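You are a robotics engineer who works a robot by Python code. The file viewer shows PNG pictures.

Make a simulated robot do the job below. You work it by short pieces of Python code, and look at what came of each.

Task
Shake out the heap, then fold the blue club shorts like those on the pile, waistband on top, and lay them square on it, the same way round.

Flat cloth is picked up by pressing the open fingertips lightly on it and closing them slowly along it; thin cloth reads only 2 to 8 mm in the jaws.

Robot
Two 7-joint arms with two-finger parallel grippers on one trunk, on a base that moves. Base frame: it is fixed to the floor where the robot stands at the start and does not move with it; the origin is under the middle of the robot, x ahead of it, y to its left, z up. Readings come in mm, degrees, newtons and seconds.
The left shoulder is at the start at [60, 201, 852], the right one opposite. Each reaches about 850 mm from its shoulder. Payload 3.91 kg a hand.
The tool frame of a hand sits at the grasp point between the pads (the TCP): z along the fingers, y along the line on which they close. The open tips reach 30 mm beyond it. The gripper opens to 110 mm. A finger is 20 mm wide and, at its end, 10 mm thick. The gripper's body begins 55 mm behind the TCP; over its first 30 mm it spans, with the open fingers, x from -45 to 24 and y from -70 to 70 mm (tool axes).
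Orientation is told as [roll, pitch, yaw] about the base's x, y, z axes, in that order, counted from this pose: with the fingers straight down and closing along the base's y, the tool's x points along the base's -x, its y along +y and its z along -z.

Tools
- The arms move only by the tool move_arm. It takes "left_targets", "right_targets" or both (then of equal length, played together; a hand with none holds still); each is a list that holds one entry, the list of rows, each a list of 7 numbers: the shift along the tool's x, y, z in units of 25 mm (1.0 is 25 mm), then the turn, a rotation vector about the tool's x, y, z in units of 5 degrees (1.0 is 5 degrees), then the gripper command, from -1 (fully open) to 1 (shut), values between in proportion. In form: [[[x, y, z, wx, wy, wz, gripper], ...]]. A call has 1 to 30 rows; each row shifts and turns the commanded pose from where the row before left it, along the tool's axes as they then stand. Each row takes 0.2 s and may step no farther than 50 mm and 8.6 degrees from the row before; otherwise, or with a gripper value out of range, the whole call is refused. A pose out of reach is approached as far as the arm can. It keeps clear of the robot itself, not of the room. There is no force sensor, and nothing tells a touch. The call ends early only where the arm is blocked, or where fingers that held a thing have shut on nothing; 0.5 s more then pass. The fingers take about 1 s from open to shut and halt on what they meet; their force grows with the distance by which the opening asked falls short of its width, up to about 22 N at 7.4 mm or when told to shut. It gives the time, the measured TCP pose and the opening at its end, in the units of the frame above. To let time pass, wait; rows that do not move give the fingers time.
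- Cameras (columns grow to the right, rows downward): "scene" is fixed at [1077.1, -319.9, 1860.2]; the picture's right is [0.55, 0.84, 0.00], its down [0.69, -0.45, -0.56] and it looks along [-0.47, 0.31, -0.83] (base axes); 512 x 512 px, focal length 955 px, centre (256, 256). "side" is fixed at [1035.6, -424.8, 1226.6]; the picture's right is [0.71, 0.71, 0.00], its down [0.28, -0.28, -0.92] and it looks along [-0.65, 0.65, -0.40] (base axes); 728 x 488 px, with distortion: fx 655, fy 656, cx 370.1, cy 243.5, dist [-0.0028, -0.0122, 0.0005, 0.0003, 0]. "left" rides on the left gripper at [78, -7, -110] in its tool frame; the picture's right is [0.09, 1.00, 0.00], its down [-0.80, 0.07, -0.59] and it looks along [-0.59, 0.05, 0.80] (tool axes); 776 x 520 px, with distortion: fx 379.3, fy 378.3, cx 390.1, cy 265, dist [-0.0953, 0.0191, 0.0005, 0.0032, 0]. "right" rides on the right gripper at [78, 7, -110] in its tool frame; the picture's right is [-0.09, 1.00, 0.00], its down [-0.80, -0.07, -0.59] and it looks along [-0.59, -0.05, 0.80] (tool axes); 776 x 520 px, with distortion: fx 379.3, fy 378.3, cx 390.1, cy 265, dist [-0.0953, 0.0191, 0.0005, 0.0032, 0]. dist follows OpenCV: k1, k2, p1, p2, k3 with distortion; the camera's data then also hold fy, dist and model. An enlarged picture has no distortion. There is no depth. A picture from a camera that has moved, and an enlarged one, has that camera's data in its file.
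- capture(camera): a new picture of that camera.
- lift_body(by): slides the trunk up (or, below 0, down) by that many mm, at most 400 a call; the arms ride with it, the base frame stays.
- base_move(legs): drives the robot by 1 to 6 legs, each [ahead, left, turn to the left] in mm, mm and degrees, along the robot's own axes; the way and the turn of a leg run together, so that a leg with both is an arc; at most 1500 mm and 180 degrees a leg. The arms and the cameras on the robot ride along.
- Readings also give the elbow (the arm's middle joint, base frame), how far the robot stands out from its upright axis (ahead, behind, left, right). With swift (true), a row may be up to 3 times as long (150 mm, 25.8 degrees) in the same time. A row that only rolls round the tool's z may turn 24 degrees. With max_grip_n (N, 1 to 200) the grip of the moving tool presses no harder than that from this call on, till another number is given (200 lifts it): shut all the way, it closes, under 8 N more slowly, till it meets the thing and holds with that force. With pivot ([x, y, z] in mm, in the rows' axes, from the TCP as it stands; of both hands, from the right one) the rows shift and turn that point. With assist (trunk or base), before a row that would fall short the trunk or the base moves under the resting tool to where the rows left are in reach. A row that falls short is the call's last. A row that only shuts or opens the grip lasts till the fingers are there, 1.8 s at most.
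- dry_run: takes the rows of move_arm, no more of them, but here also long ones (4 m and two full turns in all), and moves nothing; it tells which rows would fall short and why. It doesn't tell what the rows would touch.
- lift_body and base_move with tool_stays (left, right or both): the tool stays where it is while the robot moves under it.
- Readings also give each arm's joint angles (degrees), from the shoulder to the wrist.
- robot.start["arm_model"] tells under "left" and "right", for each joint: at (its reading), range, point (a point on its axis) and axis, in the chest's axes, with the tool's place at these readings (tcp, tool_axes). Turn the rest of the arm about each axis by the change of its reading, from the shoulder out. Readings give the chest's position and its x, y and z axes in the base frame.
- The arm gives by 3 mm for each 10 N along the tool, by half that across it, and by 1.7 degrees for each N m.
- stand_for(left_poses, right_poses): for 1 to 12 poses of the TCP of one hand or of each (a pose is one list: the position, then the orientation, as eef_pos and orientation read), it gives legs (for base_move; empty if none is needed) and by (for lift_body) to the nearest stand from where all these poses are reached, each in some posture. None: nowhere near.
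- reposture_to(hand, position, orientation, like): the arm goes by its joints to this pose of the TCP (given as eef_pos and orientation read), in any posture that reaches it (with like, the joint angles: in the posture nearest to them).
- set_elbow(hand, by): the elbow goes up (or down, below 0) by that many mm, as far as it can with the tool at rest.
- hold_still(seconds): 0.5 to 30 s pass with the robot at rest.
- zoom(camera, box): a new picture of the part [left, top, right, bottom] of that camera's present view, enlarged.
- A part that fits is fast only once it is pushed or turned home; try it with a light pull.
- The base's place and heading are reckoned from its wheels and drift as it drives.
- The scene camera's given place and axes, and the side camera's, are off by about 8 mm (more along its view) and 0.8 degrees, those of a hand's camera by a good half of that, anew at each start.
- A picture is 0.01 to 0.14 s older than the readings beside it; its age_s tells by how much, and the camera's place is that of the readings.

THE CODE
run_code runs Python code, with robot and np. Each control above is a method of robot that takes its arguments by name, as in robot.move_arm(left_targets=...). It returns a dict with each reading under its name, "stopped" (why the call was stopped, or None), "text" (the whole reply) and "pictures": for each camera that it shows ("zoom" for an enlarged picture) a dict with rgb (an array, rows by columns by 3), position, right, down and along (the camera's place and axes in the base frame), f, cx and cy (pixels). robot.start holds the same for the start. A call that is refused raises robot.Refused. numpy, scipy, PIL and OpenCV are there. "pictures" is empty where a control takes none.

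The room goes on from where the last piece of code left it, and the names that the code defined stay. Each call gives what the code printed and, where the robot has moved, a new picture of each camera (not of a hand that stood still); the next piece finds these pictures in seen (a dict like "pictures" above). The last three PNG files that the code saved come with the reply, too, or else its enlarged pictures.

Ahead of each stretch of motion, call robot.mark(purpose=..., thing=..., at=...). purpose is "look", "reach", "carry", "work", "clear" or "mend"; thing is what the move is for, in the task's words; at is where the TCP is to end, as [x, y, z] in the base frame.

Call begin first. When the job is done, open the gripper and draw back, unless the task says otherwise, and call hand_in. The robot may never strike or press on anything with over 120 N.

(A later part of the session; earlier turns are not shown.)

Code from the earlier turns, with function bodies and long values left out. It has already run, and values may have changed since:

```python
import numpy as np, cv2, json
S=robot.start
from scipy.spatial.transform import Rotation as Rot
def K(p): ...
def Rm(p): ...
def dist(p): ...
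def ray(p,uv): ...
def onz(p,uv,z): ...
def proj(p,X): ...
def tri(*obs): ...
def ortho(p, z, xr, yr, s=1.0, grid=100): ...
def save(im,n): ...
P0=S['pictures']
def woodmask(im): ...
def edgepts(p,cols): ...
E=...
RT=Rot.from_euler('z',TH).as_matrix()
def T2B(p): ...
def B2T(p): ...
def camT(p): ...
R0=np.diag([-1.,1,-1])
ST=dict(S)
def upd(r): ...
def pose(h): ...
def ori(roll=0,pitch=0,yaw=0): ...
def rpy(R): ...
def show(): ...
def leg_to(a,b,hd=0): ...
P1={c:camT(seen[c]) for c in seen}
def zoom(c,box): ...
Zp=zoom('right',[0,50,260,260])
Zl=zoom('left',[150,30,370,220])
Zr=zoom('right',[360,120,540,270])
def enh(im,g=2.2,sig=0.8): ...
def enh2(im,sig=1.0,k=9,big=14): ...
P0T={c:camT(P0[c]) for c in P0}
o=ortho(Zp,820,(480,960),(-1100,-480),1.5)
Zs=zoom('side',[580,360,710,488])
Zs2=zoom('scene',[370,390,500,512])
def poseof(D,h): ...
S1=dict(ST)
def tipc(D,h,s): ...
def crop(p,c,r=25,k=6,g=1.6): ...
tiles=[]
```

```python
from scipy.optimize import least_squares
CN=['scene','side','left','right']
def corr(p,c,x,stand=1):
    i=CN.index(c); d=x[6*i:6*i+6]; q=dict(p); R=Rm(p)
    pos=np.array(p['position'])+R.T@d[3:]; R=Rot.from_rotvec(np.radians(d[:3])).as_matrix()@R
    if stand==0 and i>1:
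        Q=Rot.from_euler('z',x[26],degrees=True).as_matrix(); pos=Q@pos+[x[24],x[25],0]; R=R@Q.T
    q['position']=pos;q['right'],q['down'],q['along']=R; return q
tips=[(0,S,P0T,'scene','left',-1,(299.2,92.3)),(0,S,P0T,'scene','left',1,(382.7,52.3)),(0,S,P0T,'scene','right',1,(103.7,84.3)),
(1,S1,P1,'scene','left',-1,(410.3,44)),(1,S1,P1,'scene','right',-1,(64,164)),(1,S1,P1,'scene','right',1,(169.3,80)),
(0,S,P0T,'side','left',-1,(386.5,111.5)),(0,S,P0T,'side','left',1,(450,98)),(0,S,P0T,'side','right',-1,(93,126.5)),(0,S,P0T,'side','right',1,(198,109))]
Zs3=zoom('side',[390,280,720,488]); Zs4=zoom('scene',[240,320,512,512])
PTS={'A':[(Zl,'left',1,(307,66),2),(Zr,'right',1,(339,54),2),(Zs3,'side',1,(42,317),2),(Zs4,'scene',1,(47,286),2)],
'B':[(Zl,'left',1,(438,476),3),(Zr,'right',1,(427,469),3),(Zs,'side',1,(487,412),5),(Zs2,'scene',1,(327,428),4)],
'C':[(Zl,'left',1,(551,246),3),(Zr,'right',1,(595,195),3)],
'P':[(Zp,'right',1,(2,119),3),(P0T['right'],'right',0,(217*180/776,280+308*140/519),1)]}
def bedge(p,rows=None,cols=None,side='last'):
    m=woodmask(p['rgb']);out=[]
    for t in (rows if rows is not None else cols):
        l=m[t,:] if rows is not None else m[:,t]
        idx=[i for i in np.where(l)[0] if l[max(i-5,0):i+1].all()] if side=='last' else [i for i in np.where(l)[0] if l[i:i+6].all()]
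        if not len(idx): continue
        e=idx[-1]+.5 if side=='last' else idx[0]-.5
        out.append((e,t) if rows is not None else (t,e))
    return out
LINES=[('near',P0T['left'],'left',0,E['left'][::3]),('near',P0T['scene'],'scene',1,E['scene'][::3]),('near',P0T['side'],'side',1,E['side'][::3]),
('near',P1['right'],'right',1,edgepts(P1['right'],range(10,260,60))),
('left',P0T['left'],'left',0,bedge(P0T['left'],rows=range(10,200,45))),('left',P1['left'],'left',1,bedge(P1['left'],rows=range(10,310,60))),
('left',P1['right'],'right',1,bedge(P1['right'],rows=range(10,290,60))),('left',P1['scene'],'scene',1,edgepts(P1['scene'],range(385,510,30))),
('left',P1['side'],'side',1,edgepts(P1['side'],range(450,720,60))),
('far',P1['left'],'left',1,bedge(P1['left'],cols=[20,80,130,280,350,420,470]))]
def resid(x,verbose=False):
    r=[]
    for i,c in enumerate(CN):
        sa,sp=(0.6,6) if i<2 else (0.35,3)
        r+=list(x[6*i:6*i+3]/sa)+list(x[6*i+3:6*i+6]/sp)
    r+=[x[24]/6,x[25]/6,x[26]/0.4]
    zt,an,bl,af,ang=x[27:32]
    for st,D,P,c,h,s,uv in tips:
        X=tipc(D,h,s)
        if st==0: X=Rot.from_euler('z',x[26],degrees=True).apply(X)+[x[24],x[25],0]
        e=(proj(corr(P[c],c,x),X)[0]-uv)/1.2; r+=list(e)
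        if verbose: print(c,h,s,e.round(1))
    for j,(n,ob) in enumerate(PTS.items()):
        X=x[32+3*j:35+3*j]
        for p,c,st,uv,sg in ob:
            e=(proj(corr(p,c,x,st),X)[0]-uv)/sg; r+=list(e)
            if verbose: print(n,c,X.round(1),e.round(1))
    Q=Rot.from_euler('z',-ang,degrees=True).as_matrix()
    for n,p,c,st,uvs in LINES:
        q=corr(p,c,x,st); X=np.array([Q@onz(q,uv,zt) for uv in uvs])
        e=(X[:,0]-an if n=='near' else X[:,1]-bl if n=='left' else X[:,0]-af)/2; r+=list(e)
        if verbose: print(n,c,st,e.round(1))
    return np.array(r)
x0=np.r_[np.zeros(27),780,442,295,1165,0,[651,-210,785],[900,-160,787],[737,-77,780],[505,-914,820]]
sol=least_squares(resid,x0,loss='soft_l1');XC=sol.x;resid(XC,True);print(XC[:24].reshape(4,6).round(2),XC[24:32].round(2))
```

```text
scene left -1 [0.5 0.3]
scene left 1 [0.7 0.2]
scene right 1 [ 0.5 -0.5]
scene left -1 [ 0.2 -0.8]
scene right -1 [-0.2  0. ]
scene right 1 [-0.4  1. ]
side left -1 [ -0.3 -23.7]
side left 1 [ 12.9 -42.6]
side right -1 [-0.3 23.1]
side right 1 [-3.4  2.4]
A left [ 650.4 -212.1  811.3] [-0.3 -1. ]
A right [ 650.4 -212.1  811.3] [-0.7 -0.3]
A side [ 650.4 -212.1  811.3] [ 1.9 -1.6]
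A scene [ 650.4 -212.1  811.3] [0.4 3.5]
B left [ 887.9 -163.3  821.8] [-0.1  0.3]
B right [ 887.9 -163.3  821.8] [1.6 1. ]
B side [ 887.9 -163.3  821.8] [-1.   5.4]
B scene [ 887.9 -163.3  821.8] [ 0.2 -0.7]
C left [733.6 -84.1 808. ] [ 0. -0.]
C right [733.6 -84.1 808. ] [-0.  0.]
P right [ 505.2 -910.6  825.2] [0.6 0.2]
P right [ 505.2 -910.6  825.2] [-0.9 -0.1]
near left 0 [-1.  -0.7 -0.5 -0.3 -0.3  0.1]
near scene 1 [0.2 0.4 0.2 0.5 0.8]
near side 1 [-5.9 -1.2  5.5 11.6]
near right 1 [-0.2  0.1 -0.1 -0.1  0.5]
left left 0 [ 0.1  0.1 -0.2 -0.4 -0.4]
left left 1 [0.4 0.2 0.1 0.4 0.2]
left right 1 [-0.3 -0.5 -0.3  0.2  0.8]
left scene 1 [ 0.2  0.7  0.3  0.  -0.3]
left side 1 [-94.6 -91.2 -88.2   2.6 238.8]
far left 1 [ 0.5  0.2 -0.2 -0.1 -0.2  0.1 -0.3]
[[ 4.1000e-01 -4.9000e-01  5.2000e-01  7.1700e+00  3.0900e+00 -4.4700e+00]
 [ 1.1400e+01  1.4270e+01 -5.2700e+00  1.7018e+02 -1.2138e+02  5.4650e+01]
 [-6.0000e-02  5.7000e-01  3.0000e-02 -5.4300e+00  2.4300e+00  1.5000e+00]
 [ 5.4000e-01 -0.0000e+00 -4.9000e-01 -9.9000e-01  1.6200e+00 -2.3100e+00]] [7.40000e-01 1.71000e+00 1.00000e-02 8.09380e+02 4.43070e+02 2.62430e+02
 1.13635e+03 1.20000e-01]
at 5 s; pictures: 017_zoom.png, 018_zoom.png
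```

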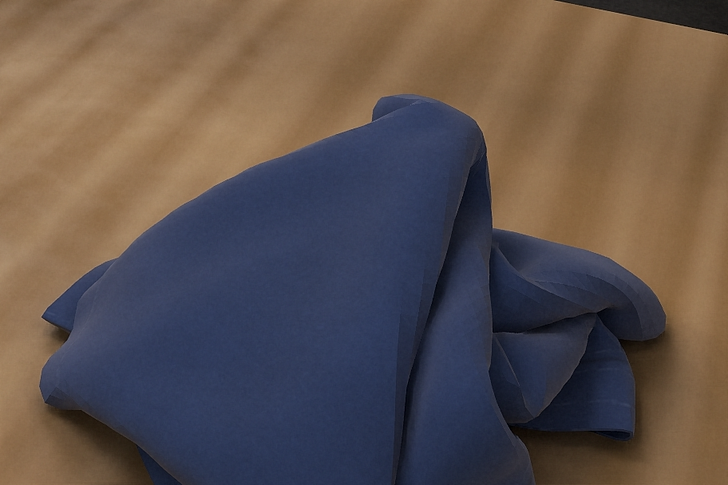

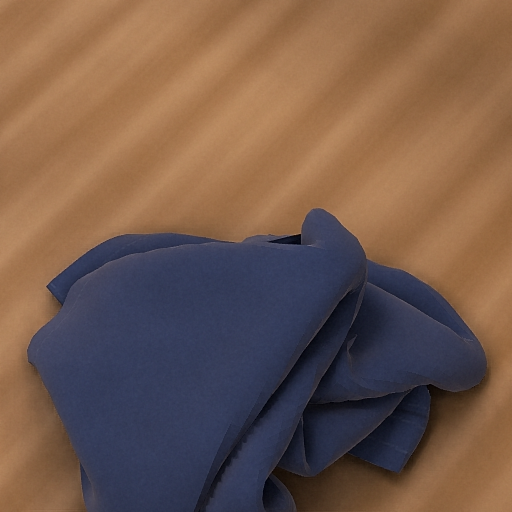

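```python
LINES[8]=('left',P1['side'],'side',1,edgepts(P1['side'],range(450,600,35)))
sol=least_squares(resid,x0,loss='soft_l1');XC=sol.x;resid(XC,True);np.set_printoptions(suppress=True);print(XC[:24].reshape(4,6).round(2),XC[24:32].round(2))
J=sol.jac;print(np.sqrt(np.diag(np.linalg.inv(J.T@J)))[24:].round(1))
```

```text
scene left -1 [-0.3  0.4]
scene left 1 [-0.1  0.5]
scene right 1 [-0.3 -1. ]
scene left -1 [ 0.2 -0.6]
scene right -1 [ 0.2 -0.3]
scene right 1 [-0.1  0.8]
side left -1 [0.1 0. ]
side left 1 [ 0.1 -0.1]
side right -1 [0.7 0.1]
side right 1 [-0.5  0.1]
A left [ 647.1 -206.   807.8] [-0.2 -0.2]
A right [ 647.1 -206.   807.8] [0.2 0. ]
A side [ 647.1 -206.   807.8] [-0.  0.]
A scene [ 647.1 -206.   807.8] [0.3 0.2]
B left [ 888.2 -158.6  809.5] [ 0.1 -0.1]
B right [ 888.2 -158.6  809.5] [0.6 0.3]
B side [ 888.2 -158.6  809.5] [ 0.1 -0. ]
B scene [ 888.2 -158.6  809.5] [-0.4  0.2]
C left [730.8 -78.1 801.7] [-0.1  0.2]
C right [730.8 -78.1 801.7] [ 0.1 -0.2]
P right [ 502.  -909.4  816.1] [0.7 0.3]
P right [ 502.  -909.4  816.1] [-1.3 -0.1]
near left 0 [-0.5 -0.3 -0.2 -0.   0.   0.4]
near scene 1 [-0.3 -0.  -0.3 -0.   0.3]
near side 1 [-0.4 -0.5  0.9  1. ]
near right 1 [-0.   0.2 -0.1 -0.1  0.4]
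left left 0 [ 0.1  0.2 -0.1 -0.3 -0.2]
left left 1 [-0.  -0.2 -0.1  0.4  0.4]
left right 1 [ 0.1 -0.2 -0.2  0.2  0.5]
left scene 1 [-0.2  0.3 -0.  -0.3 -0.6]
left side 1 [-1.6  2.3  0.2  0.1 -0.1]
far left 1 [ 0.3  0.1 -0.2 -0.1 -0.2  0.2 -0.1]
[[ 0.35 -0.8   0.53  2.4   4.02 -4.13]
 [-0.24  0.8  -0.13  2.94  2.7   6.8 ]
 [-0.19  0.21 -0.01 -1.62  0.05 -0.31]
 [ 0.22 -0.11 -0.59  2.46 -0.68 -0.25]] [   0.67    3.46   -0.16  797.94  440.03  276.16 1140.64    0.04]
[1.6 2.6 0.2 2.1 2.6 4.4 4.8 0.2 2.  2.  2.4 2.1 2.4 3.3 2.9 2.5 5.4 4.4
 8.8 7.8]
at 5 s; pictures: none, as the robot has not moved
```

```python
ZT=798.
def C(p,c): return corr(p,c,XC)
def zoom(c,box): return C(camT(robot.zoom(camera=c,box=[float(v) for v in box])['pictures']['zoom']),c)
def cap(c):
    r=robot.capture(camera=c); return C(camT(r['pictures'][c]),c)
a,b=C(Zs2,'scene'),C(Zs,'side')
print('overhang',tri((a,(134,437)),(b,(305,388))))
print('small peak',tri((a,(232,140)),(b,(252,82))))
print('bigfold',tri((a,(503,160)),(b,(541,207))))
print('crease',tri((a,(122,312)),(b,(252,250))))
print('peak',tri((C(Zs4,'scene'),(318,209)),(C(Zs3,'side'),(400,96))))
o1=enh(ortho(C(Zs4,'scene'),808,(620,940),(-340,-20),2.2,50),2,0);o2=enh(ortho(C(Zl,'left'),808,(620,940),(-340,-20),2.2,50),2,0)
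save(np.hstack([o1,o2]),'a')
```

```text
overhang (array([ 851.6, -209.1,  840.1]), [0.6, 0.6])
small peak (array([ 822.2, -126. ,  858.9]), [0.3, 0.3])
bigfold (array([885.5, -46.4, 794.3]), [5.9, 5.9])
crease (array([ 831.8, -188.4,  856.4]), [3.1, 3.1])
peak (array([765.9, -93.7, 900.2]), [3.0, 3.0])
at 5 s; pictures: a.png
```

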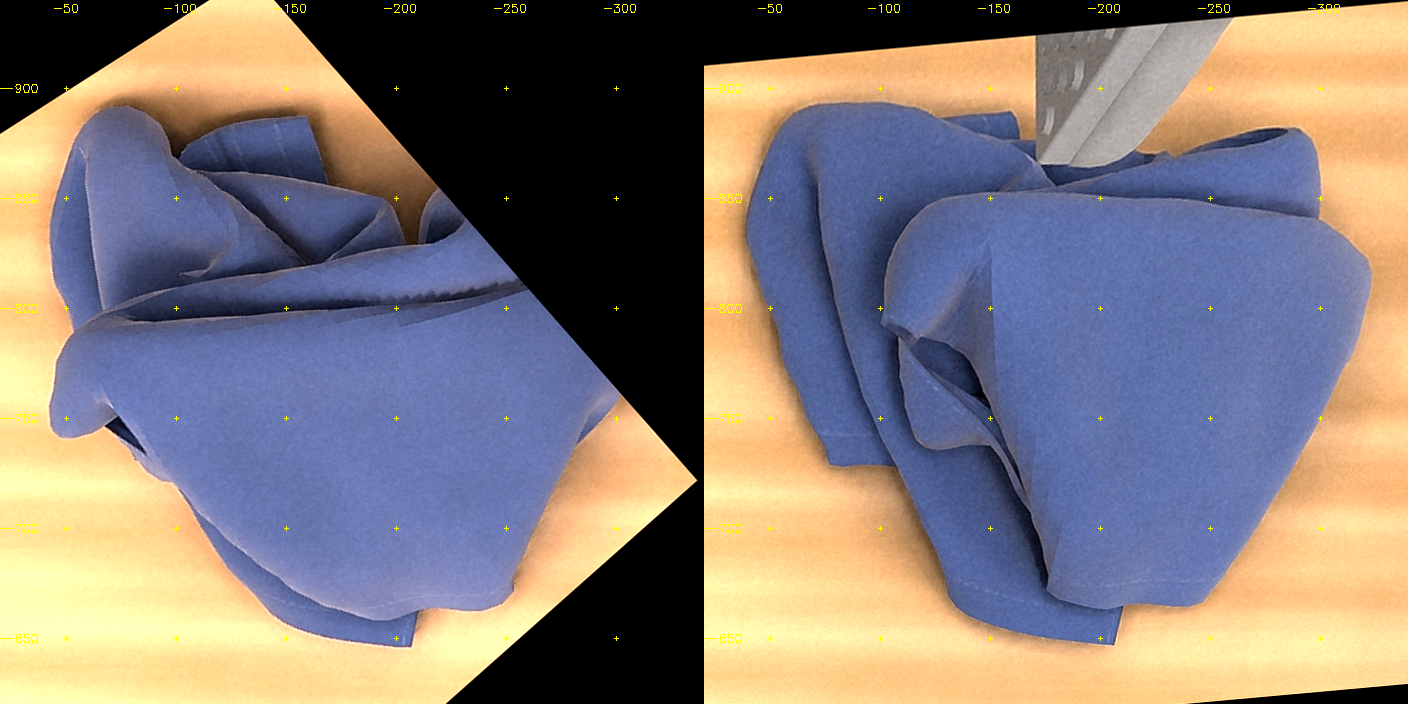

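```python
from scipy.spatial.transform import Slerp, RotationSpline
from scipy.interpolate import CubicSpline, PchipInterpolator
AM=S['arm_model']
def fk(h,q,full=False):
    m=AM[h];R=np.eye(3);t=np.zeros(3);pts=[];axs=[]
    for i in range(7):
        p=np.array(m['point'][i]);ax=np.array(m['axis'][i]);ax=ax/np.linalg.norm(ax)
        pts.append(R@p+t);axs.append(R@ax)
        Q=Rot.from_rotvec(ax*np.radians(q[i]-m['at'][i])).as_matrix()
        t=t+R@(p-Q@p);R=R@Q
    P=R@np.array(m['tcp'])+t;RR=R@np.array(m['tool_axes']).T
    return (P,RR,np.array(pts),np.array(axs)) if full else (P,RR)
def ik(h,p,R,stand,q0=None,margin=3):
    # stand=(a,b,heading,chest z)
    Q=Rot.from_euler('z',-stand[2],degrees=True).as_matrix(); pc=Q@(np.array(p,float)-[stand[0],stand[1],stand[3]]);Rc=Q@R
    rg=np.array(AM[h]['range']);lo,hi=rg[:,0]+margin,rg[:,1]-margin
    q0=np.clip(np.array(q0 if q0 is not None else ST[h+'_joint angles'],float),lo+.1,hi-.1)
    def f(q):
        P,RR=fk(h,q);return np.r_[P-pc,200*Rot.from_matrix(RR@Rc.T).as_rotvec(),0.02*(q-q0)]
    s=least_squares(f,q0,bounds=(lo,hi),max_nfev=60);return s.x,float(np.linalg.norm(s.fun[:6]))
GR={'left':-1.,'right':-1.}
def gw(w): return float(np.clip(1-2*w/110,-1,1))
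CMD={}
def cur(h): return CMD.get(h) or pose(h)
def rows_from(h,poses,grips,start=None):
    p,R=start or cur(h);out=[]
    for (P,RR),g in zip(poses,grips):
        d=R.T@(np.array(P)-p)/25;w=np.degrees(Rot.from_matrix(R.T@RR).as_rotvec())/5
        out.append([float(v) for v in np.r_[d,w,g]]);p,R=np.array(P,float),RR
    return out
def path(h,wps,n=None,v=40,w=7.,ease=True,start=None):
    # wps: list of (pos,R); smooth path through them; v mm and w degrees per row at most
    p,R=start or cur(h);Ps=np.array([p]+[np.array(x[0],float) for x in wps]);Rs=Rot.from_matrix(np.array([R]+[x[1] for x in wps]))
    seg=np.maximum(np.linalg.norm(np.diff(Ps,axis=0),axis=1)/v,np.degrees((Rs[:-1].inv()*Rs[1:]).magnitude())/w)+1e-3
    s=np.r_[0,np.cumsum(seg)];f=PchipInterpolator(s,Ps);sl=Slerp(s,Rs)
    def samp(n):
        u=np.arange(1,n+1)/n
        if ease and n>3:
            k=np.minimum(1,np.minimum(np.arange(1,n+1),np.arange(n,0,-1))/3.);u=np.cumsum(k)/k.sum()
        t=np.clip(u*s[-1],0,s[-1]);return list(zip(f(t),sl(t).as_matrix()))
    if n: return samp(n)
    n=max(1,int(np.ceil(s[-1])))
    while True:
        ps=samp(n);r=np.array(rows_from(h,ps,[0]*n,(p,R)))
        if np.linalg.norm(r[:,:3],axis=1).max()*25<=min(v*1.2,49) and np.linalg.norm(r[:,3:6],axis=1).max()*5<=8.4: return ps
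        n+=1
def play(L=None,Rr=None,gl=None,gr=None,dry=False,quiet=False,**kw):
    n=max(len(L or []),len(Rr or []));args={};G={}
    for h,ps,g in(('left',L,gl),('right',Rr,gr)):
        if ps is None: continue
        ps=list(ps)+[ps[-1]]*(n-len(ps))
        if g is None: g=GR[h]
        gs=list(g)+[g[-1]]*(n-len(g)) if hasattr(g,'__len__') else [g]*n
        args[h]=(rows_from(h,ps,gs),ps,gs)
    for i in range(0,n,30):
        a={h+'_targets':[v[0][i:i+30]] for h,v in args.items()}
        if dry:
            r=robot.dry_run(**a);print(r['text']);return r
        r=upd(robot.move_arm(**a,**kw))
        for h,v in args.items():
            j=min(i+30,n)-1;GR[h]=v[2][j];e=pose(h)[0]-v[1][j][0]
            if not quiet: print(h,'err',e.round(1),round(np.degrees(Rot.from_matrix(pose(h)[1]@v[1][j][1].T).magnitude()),1))
        if r['stopped']: print('STOPPED',r['text']);break
    if not quiet: show()
    return r
def both(wl,wr,**kw):
    n=max(len(path('left',wl,**kw)),len(path('right',wr,**kw)))
    return path('left',wl,n=n,**kw),path('right',wr,n=n,**kw)
def mark(purpose,thing,at): robot.mark(purpose=purpose,thing=thing,at=[float(v) for v in T2B(at)])
for st in[(166,-176,0,1052),(226,-176,0,1052),(226,-176,0,1120),(226,-240,0,1120)]:
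    q,e=ik('left',[873,-147,828],ori(4,0,0),st);print(st,q.round(),round(e,1))
print(ori(4,0,0)@np.array([0,-30,30]),ori(4,0,0)@np.array([0,30,30]))
for t in(45,60,75,90):
    q,e=ik('left',[680,-50,1480],ori(0,-t,0)@R0@ori(0,0,90),(226,-176,0,1120));print(t,q.round(),round(e,1))
```

```text
(166, -176, 0, 1052) [-15.  95. -14.   5.  -9.  83.  17.] 17.9
(226, -176, 0, 1052) [-20.  81. -14.  36.  -9.  71.  21.] 0.0
(226, -176, 0, 1120) [-18.  88. -14.  33.  -9.  66.  21.] 0.0
(226, -240, 0, 1120) [-13.  83. -15.  42. -10.  61.  16.] 0.0
[  0.         -27.8342273  -32.01961572] [  0.          32.01961572 -27.8342273 ]
45 [-68.  12. -33.  58. -33.  83. 115.] 0.0
60 [-105.   39. -116.   75.   24.   58.   84.] 0.0
75 [-43.  -4.   4.  89. -69.  55. 143.] 0.0
90 [-46.  -7.  -0. 101. -94.  46. 166.] 0.1
at 5 s; pictures: none, as the robot has not moved
```

```python
mark('reach','waistband corner of the blue club shorts',[873,-147,828])
upd(robot.lift_body(by=60))
upd(robot.base_move(legs=[[60,0,0]]))
Rg=ori(4,0,0)
ps=path('left',[([850,-120,1060],Rg),([875,-148,900],Rg)],v=42)
n=len(ps);play(L=ps,gl=list(np.linspace(-1,gw(50),n)))
```

```text
left err [-0.5 -0.7  1.2] 0.2
left [ 874.5 -148.7  901.2] [ 3.8 -0.1  0. ] w 50.0 q [-21.5, 78.4, -13.9, 39.2, -9.7, 70.3, 21.4] elb [ 598.  -62. 1218.]
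right [ 593.7 -275.5 1359.3] [-0.1  0.1  0.4] w 110.0 q [-31.8, 14.7, 11.0, 63.8, -19.2, 114.6, 36.5] elb [ 364. -445. 1436.]
robot [ 232.2 -175.2] 0.22 chest z 1112.7 t 11.8 stopped None
at 12 s; pictures: scene, right, left, side
```

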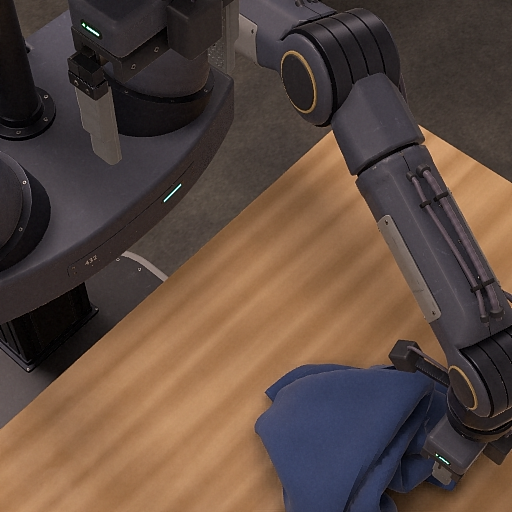

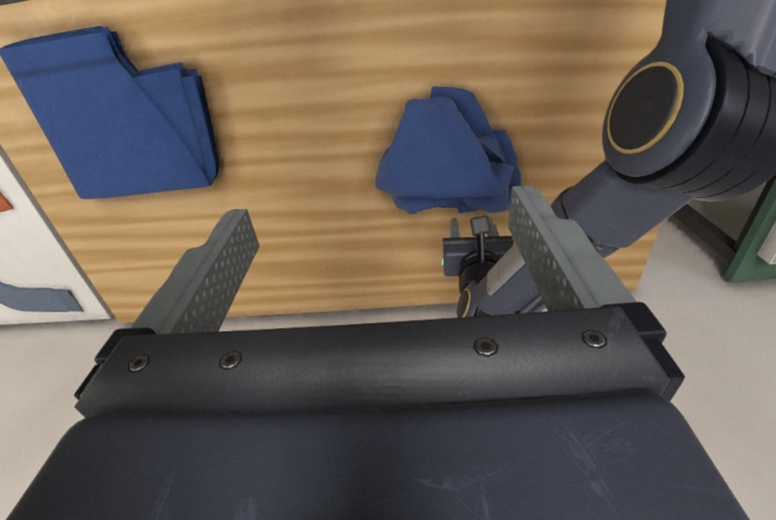

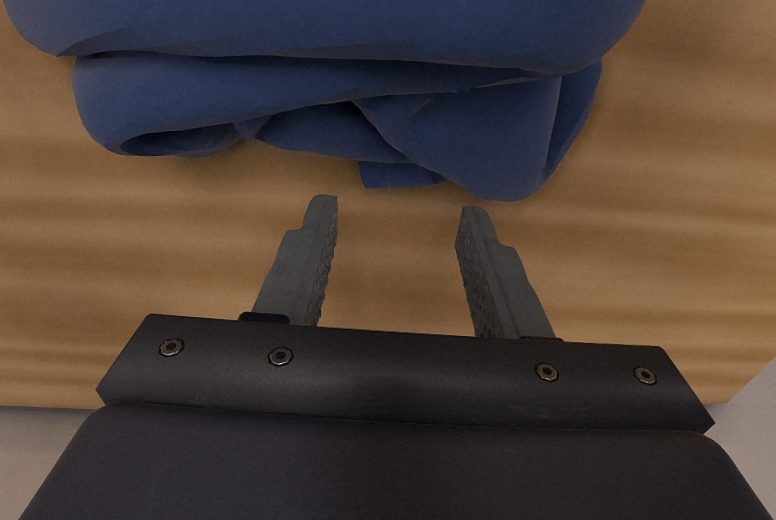

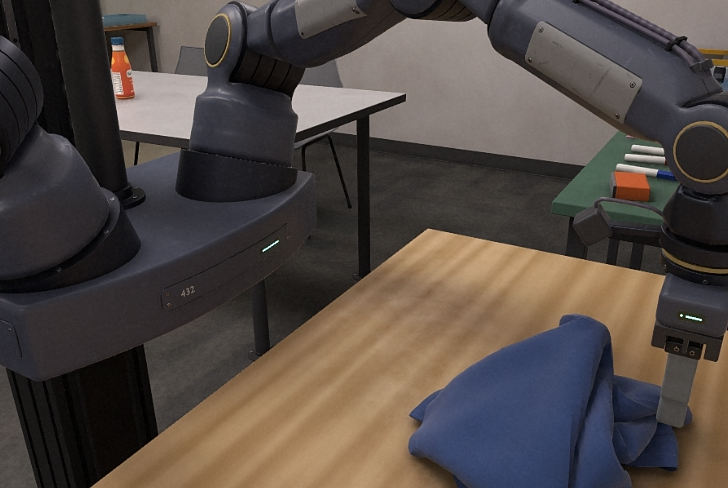

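```python
def SEEN(): return {c:C(camT(seen[c]),c) for c in seen if c in CN}
P2=SEEN();S2=dict(ST)
Z2=zoom('left',[280,100,520,260]);Z3=zoom('side',[600,360,728,488])
def fingers(im,p,pos,R,w,col=(255,0,0)):
    for s in(-1,1):
        c=[pos+R@np.array([x,s*(w/2+y),30]) for x,y in((-10,0),(10,0),(10,10),(-10,10))]
        cv2.polylines(im,[proj(p,c).round().astype(np.int32)],True,col,1)
    return im
ims=[]
for Z in (Z2,Z3):
    im=enh(Z['rgb'],2,0).copy();fingers(im,Z,*pose('left'),50,(0,255,0));fingers(im,Z,np.array([873,-147,830.]),Rg,50)
    cv2.drawMarker(im,tuple(int(v) for v in proj(Z,[888.2,-158.6,809.5])[0]),(255,255,0),cv2.MARKER_CROSS,10);ims.append(im[:488])
save(np.hstack(ims),'a')
print(onz(P2['left'],(365,188),809.5),tri((P2['left'],(365,188)),(C(Zs,'side'),(487,412)),(C(Zs2,'scene'),(327,428))))
```

```text
Traceback (most recent call last):
  File "code14", line 14, in <module>
    save(np.hstack(ims),'a')
         ~~~~~~~~~^^^^^
ValueError: all the input array dimensions except for the concatenation axis must match exactly, but along dimension 0, the array at index 0 has size 488 and the array at index 1 has size 485
at 12 s; pictures: 023_zoom.png, 024_zoom.png
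```

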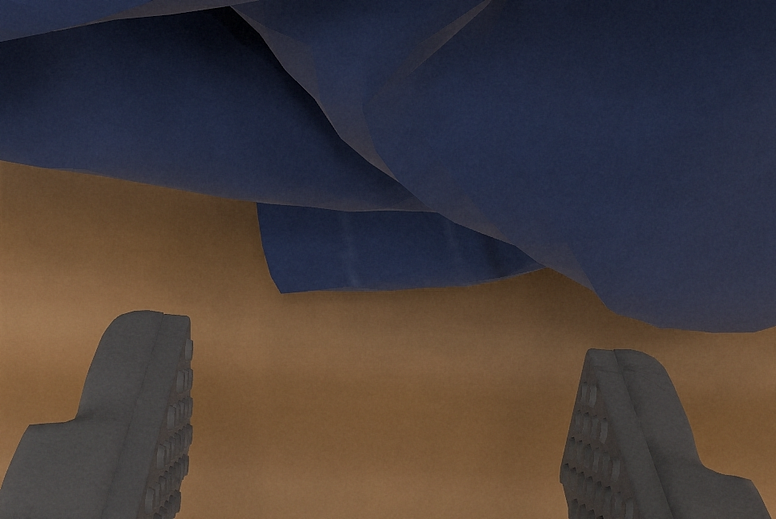

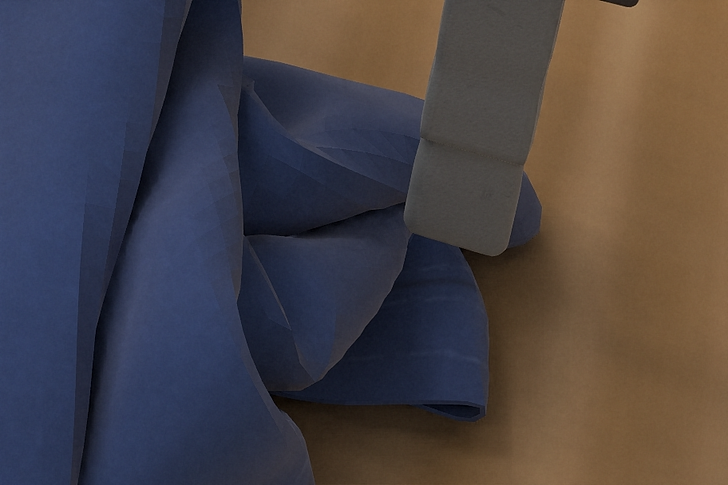

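```python
def hs(ims):
    H=max(i.shape[0] for i in ims);return np.hstack([np.pad(i,((0,H-i.shape[0]),(0,0),(0,0))) for i in ims])
save(hs(ims),'a')
print(onz(Z2,(281,292),809.5),tri((Z2,(281,292)),(C(Zs,'side'),(487,412)),(C(Zs2,'scene'),(327,428))))
print('overhang edge',[onz(Z2,uv,z).round() for uv in[(257,203),(440,212),(540,267)] for z in(820,840)])
```

```text
[ 890.28328459 -158.06693343  809.5       ] (array([ 888.7, -158.4,  810.2]), [1.2, 0.9, 0.4])
overhang edge [array([ 870., -163.,  820.]), array([ 862., -163.,  840.]), array([ 869., -133.,  820.]), array([ 862., -136.,  840.]), array([ 878., -114.,  820.]), array([ 870., -119.,  840.])]
at 12 s; pictures: a.png
```

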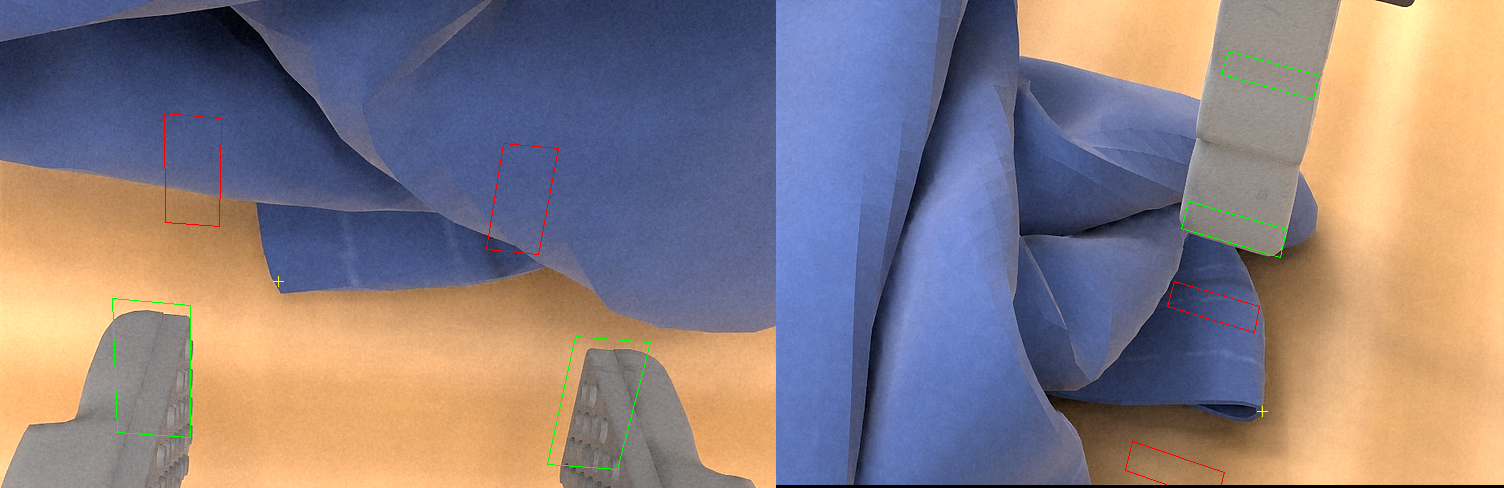

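```python
ps=path('left',[([883,-152,852],Rg),([876,-152,839],Rg),([874,-152,829],Rg)],v=16)
play(L=ps,gl=gw(46))
Z3=zoom('side',[600,360,728,488]);Z2=zoom('left',[280,130,520,290])
```

```text
left err [0.5 0.4 3.5] 0.1
left [ 874.5 -151.6  832.5] [4.1 0.  0. ] w 45.7 q [-19.3, 86.2, -14.0, 35.6, -9.9, 66.0, 22.0] elb [ 608.  -69. 1172.]
right [ 593.7 -275.5 1359.2] [-0.1  0.1  0.4] w 110.0 q [-31.7, 14.7, 11.0, 63.8, -19.2, 114.6, 36.4] elb [ 364. -445. 1436.]
robot [ 232.2 -175.2] 0.22 chest z 1112.8 t 13.5 stopped None
at 13 s; pictures: scene, left, side, 026_zoom.png, 027_zoom.png
```

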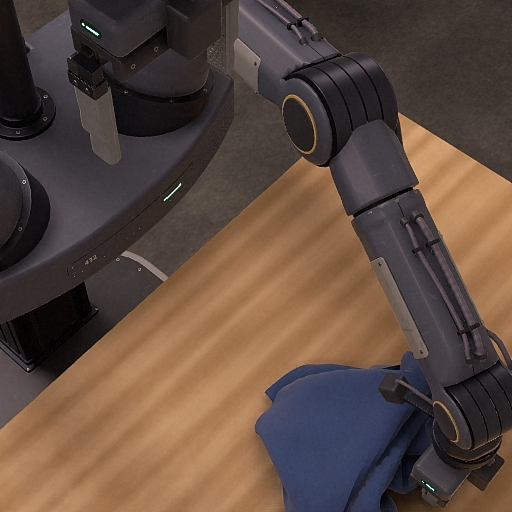

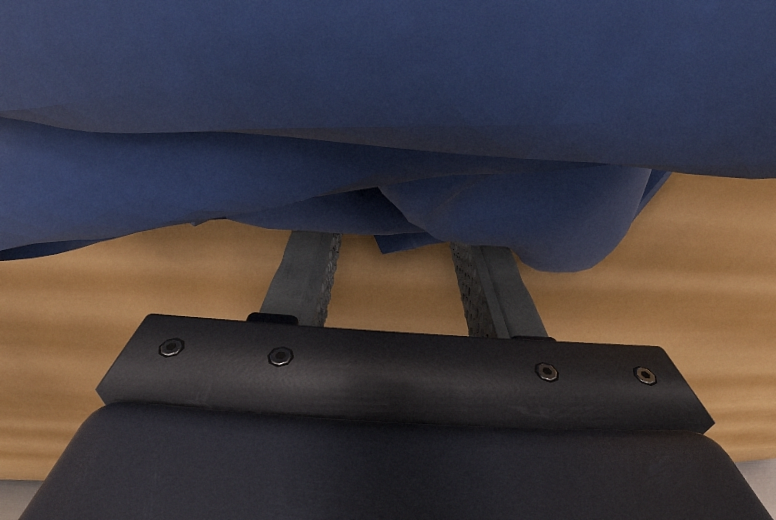

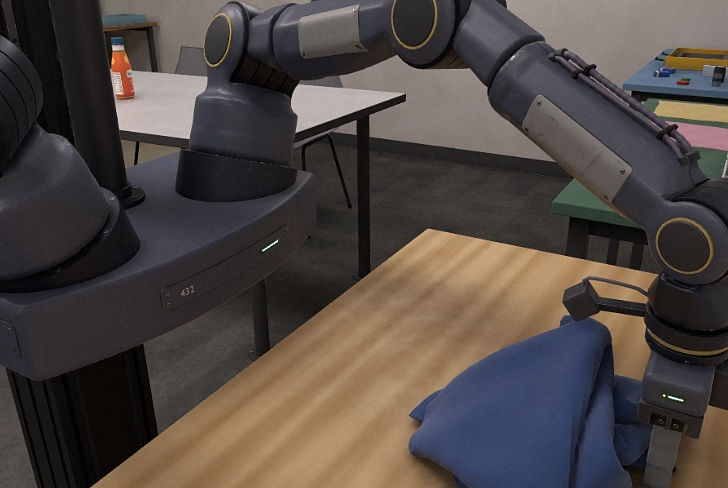

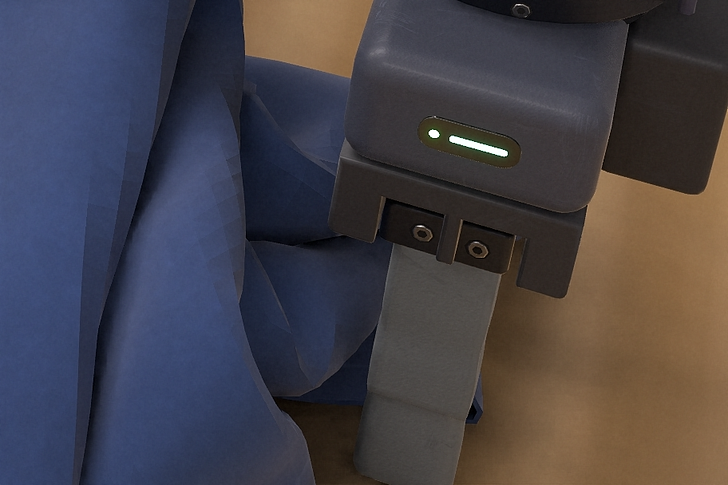

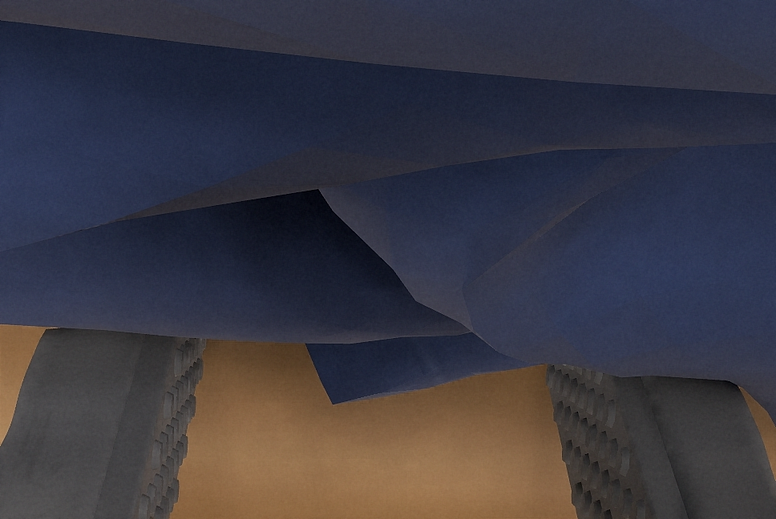

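```python
gs=list(np.linspace(gw(46),1,9))[1:]+[1,1]
r=upd(robot.move_arm(left_targets=[[[0,0,0,0,0,0,float(g)] for g in gs]]));GR['left']=1.;show()
Z3=zoom('side',[600,360,728,488]);Z2=zoom('left',[280,130,520,290])
```

```text
left [ 875.  -151.1  832.7] [4.5 0.1 0.2] w 10.4 q [-19.4, 86.7, -14.2, 34.7, -10.0, 66.7, 22.1] elb [ 608.  -70. 1170.]
right [ 593.5 -275.5 1359.4] [-0.1  0.1  0.4] w 110.0 q [-31.7, 14.8, 11.0, 63.7, -19.2, 114.6, 36.4] elb [ 365. -445. 1436.]
robot [ 232.2 -175.2] 0.22 chest z 1112.7 t 16.6 stopped None
at 17 s; pictures: scene, left, side, 030_zoom.png, 031_zoom.png
```

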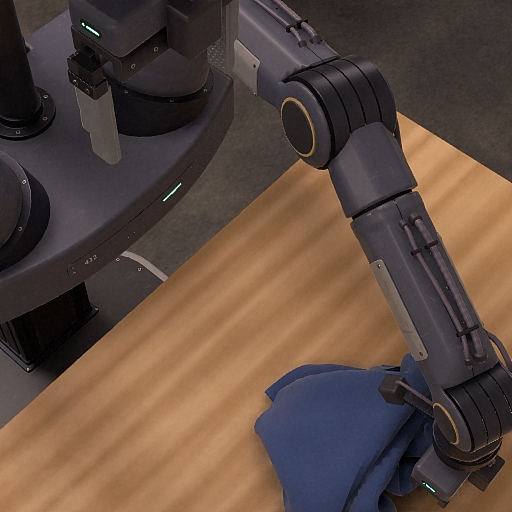

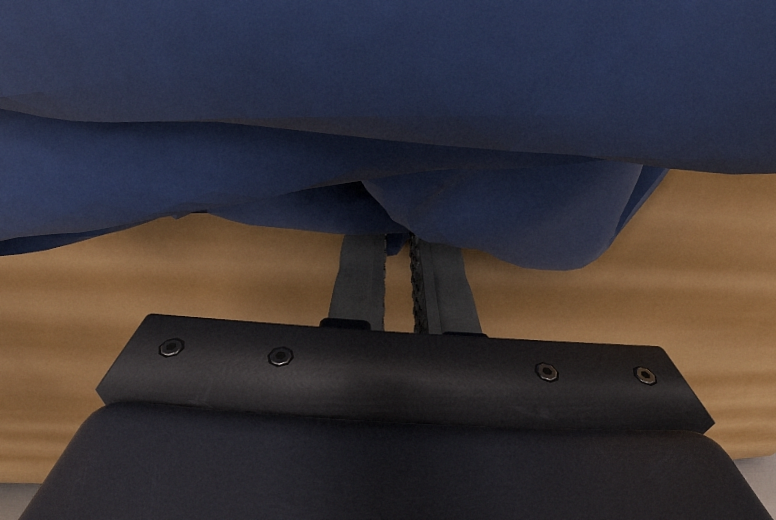

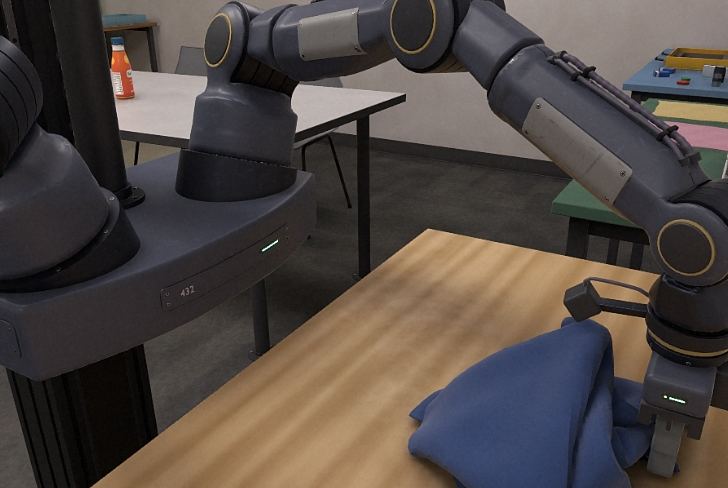

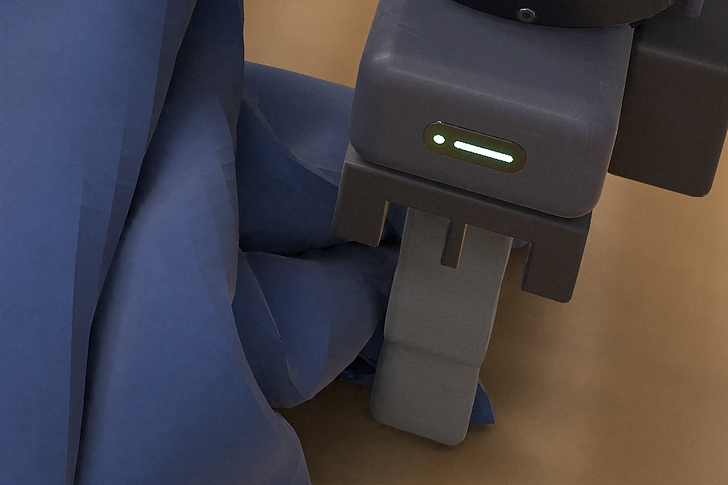

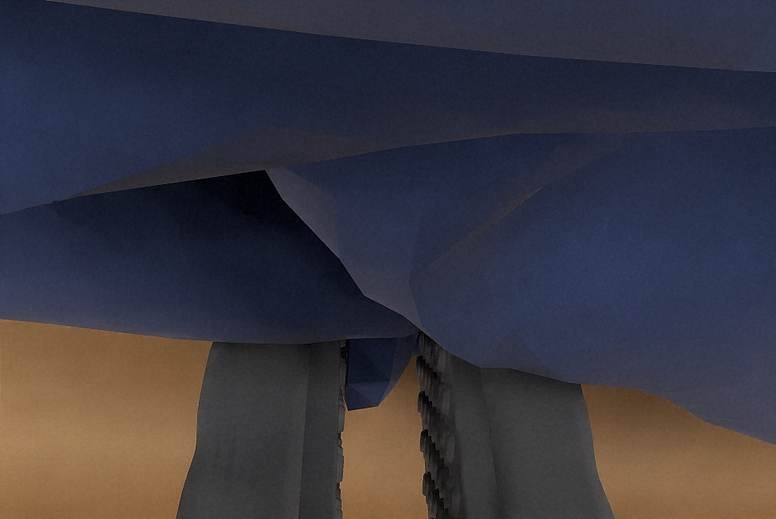

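```python
ZT=800.
mark('work','heap: lift it by the waistband corner to shake it out',[700,-60,1490])
ps=path('left',[([882,-151,880],ori(3,0,0)),([865,-140,1020],ori(0,0,20))],v=30)
play(L=ps)
Z3=zoom('side',[480,150,728,400]);Z2=zoom('left',[250,100,550,330])
```

```text
left err [-1.4  1.  -3.6] 0.3
left [ 863.6 -139.  1016.4] [-0.3  0.  19.8] w 10.0 q [-24.1, 65.6, -15.1, 43.1, -5.3, 77.9, 38.0] elb [ 571.  -42. 1287.]
right [ 594.  -275.5 1359.4] [-0.1  0.1  0.4] w 110.0 q [-31.8, 14.7, 11.0, 63.7, -19.2, 114.7, 36.5] elb [ 364. -445. 1436.]
robot [ 232.2 -175.2] 0.22 chest z 1112.7 t 18.7 stopped None
at 20 s; pictures: scene, left, side, 034_zoom.png, 035_zoom.png
```

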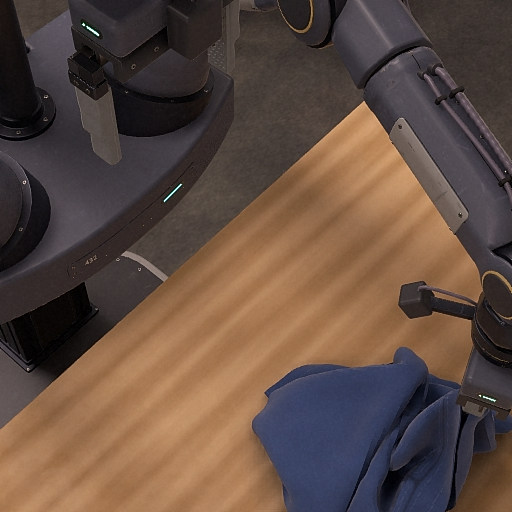

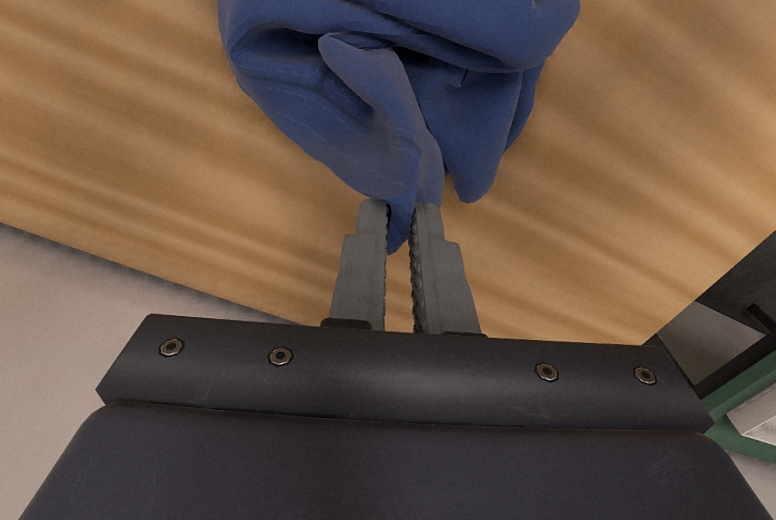

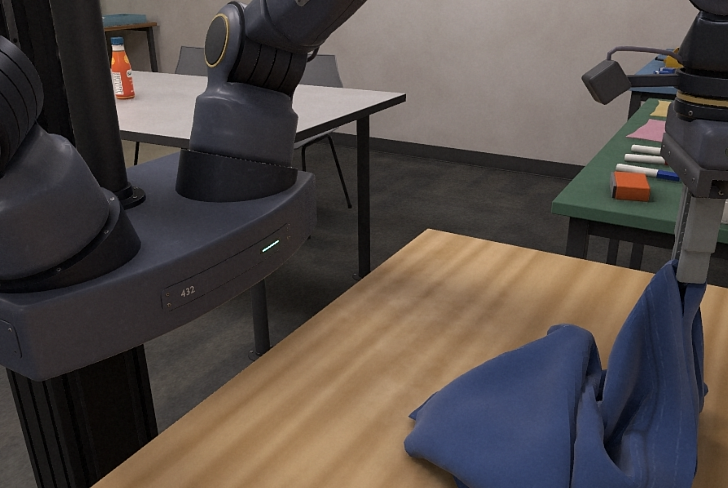

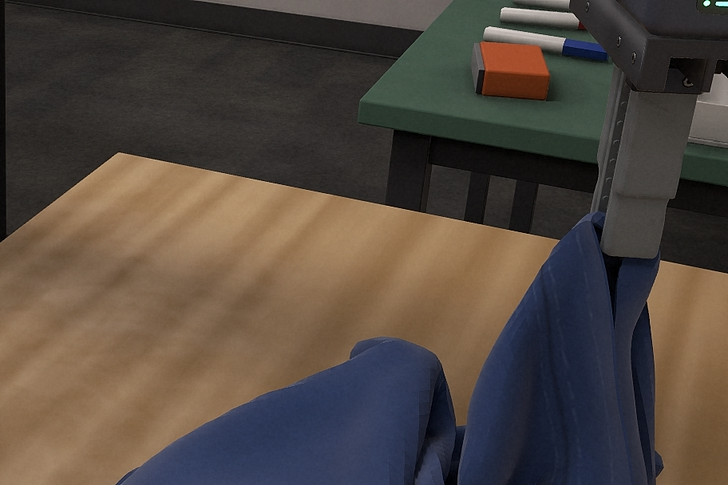

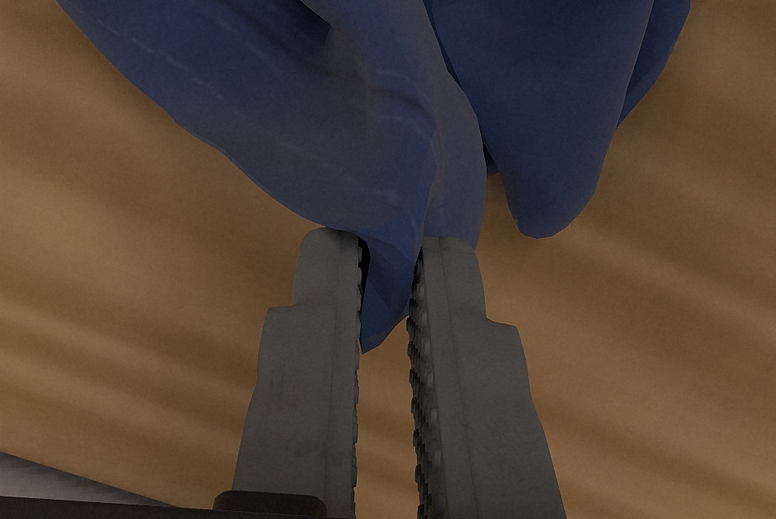

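```python
def aim(z,xh):
    z=np.array(z,float);z/=np.linalg.norm(z);x=np.array(xh,float);x-=z*(x@z);x/=np.linalg.norm(x);return np.column_stack([x,np.cross(z,x),z])
def dirv(az,el): az,el=np.radians([az,el]);return np.array([np.cos(az)*np.cos(el),np.sin(az)*np.cos(el),np.sin(el)])
def tiltL(t): return aim(dirv(0,t-90),[0,-1,0])
def tiltR(t): return aim(dirv(0,t-90),[0,1,0])
_play=play
def play(L=None,Rr=None,gl=None,gr=None,dry=False,**kw):
    r=_play(L,Rr,gl,gr,dry,**kw)
    if not dry:
        for h,ps in(('left',L),('right',Rr)):
            if ps is not None:
                if r['stopped']: CMD.pop(h,None)
                else: CMD[h]=(np.array(ps[-1][0],float),ps[-1][1])
    return r
RL=aim(dirv(-15,-40),[-0.25,-1,0])
Rv=aim(dirv(55,-5),[0,0,1])
Lp,Rp=both([([790,-110,1250],aim(dirv(-15,-70),[-0.7,-0.7,0])),([710,-70,1500],RL)],[([560,-370,1300],aim(dirv(40,-50),[-0.5,0.3,0.8])),([560,-370,1230],Rv)],v=36,w=7)
print(len(Lp));play(Lp,Rp,dry=True)
print(ik('right',*Rp[-1],(232,-175,0,1112)),ik('left',*Lp[-1],(232,-175,0,1112)))
print(rpy(pose('right')[1].T@Rv@R0), np.degrees(Rot.from_matrix(pose('right')[1].T@Rv).as_rotvec()))
```

```text
23
every row is in reach
(array([  3.04638376, -17.96635617, -25.03293567, 133.12928439,
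        67.91191725,  68.18471915,  56.77846903]), 0.02024518706158534) (array([-51.65400081,  13.06609623, -16.29201801,  50.86447178,
       -25.16150592,  78.1835758 , 100.26603793]), 0.020190396190934382)
[ -0.27776959  85.13939227 125.14334522] [-89.76296048  46.28475544  97.69928923]
at 20 s; pictures: scene, side
```

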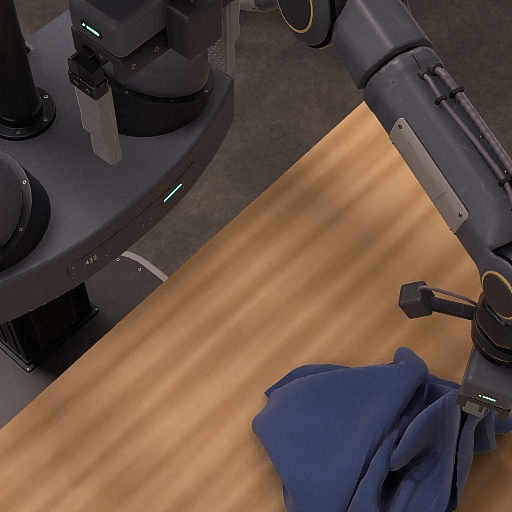

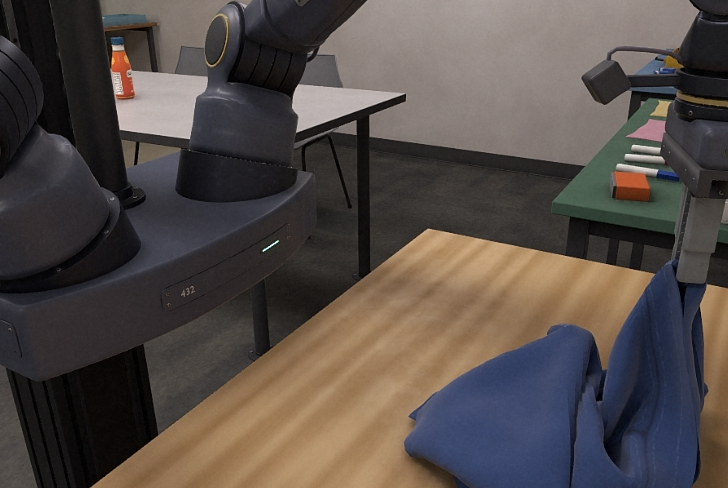

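```python
Rv=aim(dirv(55,-8),[0,0,1])
Lp,Rp=both([([800,-110,1250],aim(dirv(-15,-70),[-0.7,-0.7,0])),([745,-60,1500],RL)],[([590,-370,1230],Rv)],v=34,w=7)
print(len(Lp));r=play(Lp,Rp,dry=True)
if 'every row' in r['text']:
    play(Lp,Rp);upd(robot.hold_still(seconds=1))
```

```text
20
every row is in reach
left err [ 0.7  0.8 -0.1] 0.3
right err [-0.3 -0.3 -0.6] 0.2
left [ 745.7  -59.2 1499.9] [-49.7   0.6  75.3] w 9.2 q [-51.4, 18.8, -27.5, 43.4, -14.0, 77.9, 92.8] elb [ 357.   57. 1443.]
right [ 589.7 -370.3 1229.4] [   1.2   81.9 -123.7] w 110.0 q [4.3, -13.5, -21.1, 128.6, 68.2, 66.0, 58.4] elb [ 213. -483. 1424.]
robot [ 232.2 -175.2] 0.22 chest z 1112.7 t 24.6 stopped None
at 26 s; pictures: scene, right, left, side
```

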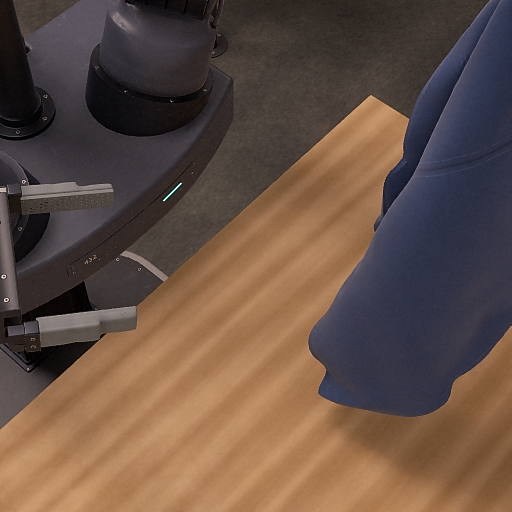

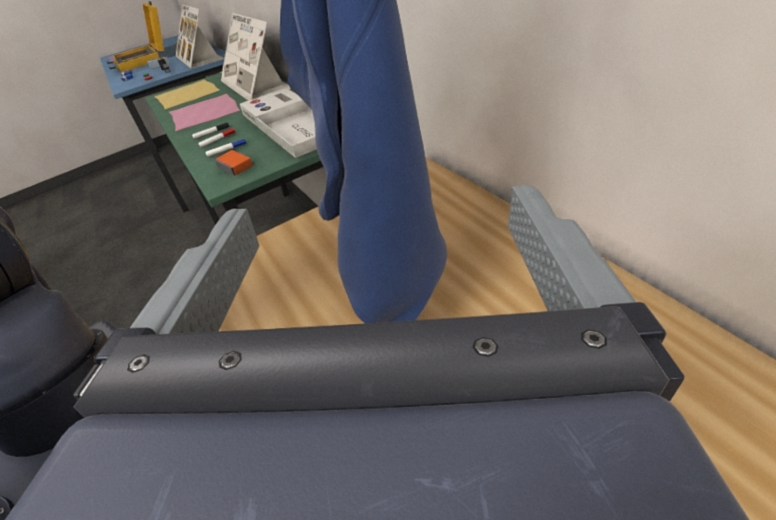

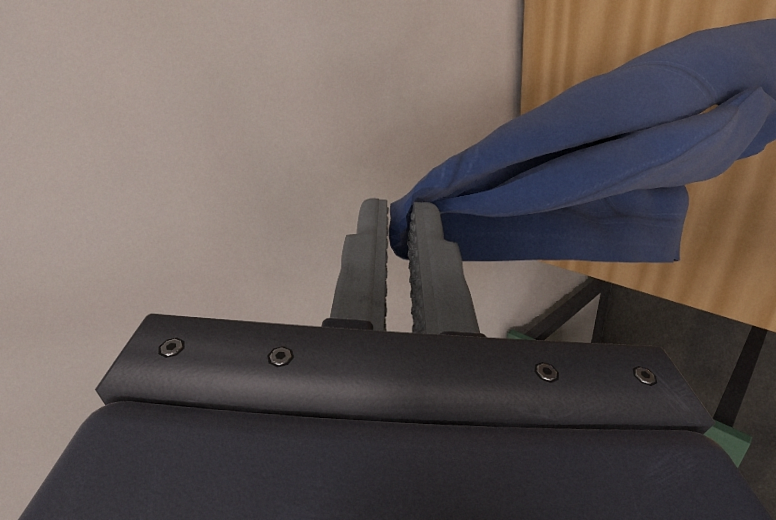

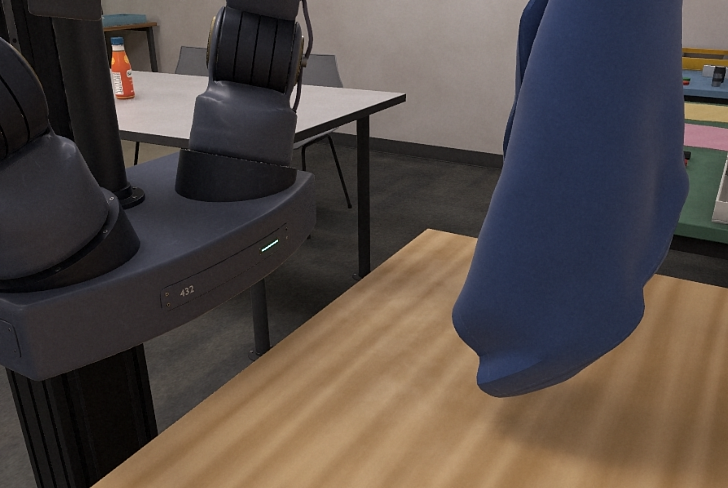

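```python
P3={c:cap(c) for c in CN}
Za=zoom('right',[230,0,480,240]);Zb=zoom('left',[540,0,776,280]);Zc=zoom('scene',[330,0,512,260]);Zd=zoom('side',[450,0,700,200])
save(hs([enh(Za['rgb'],1.8,0),enh2(Za['rgb'])]),'a');save(hs([enh(Zb['rgb'],1.8,0),enh2(Zb['rgb'])]),'b');save(hs([enh(Zc['rgb'],1.8,0),enh(Zd['rgb'],1.8,0)]),'c')
```

```text
at 34 s; pictures: a.png, b.png, c.png
```

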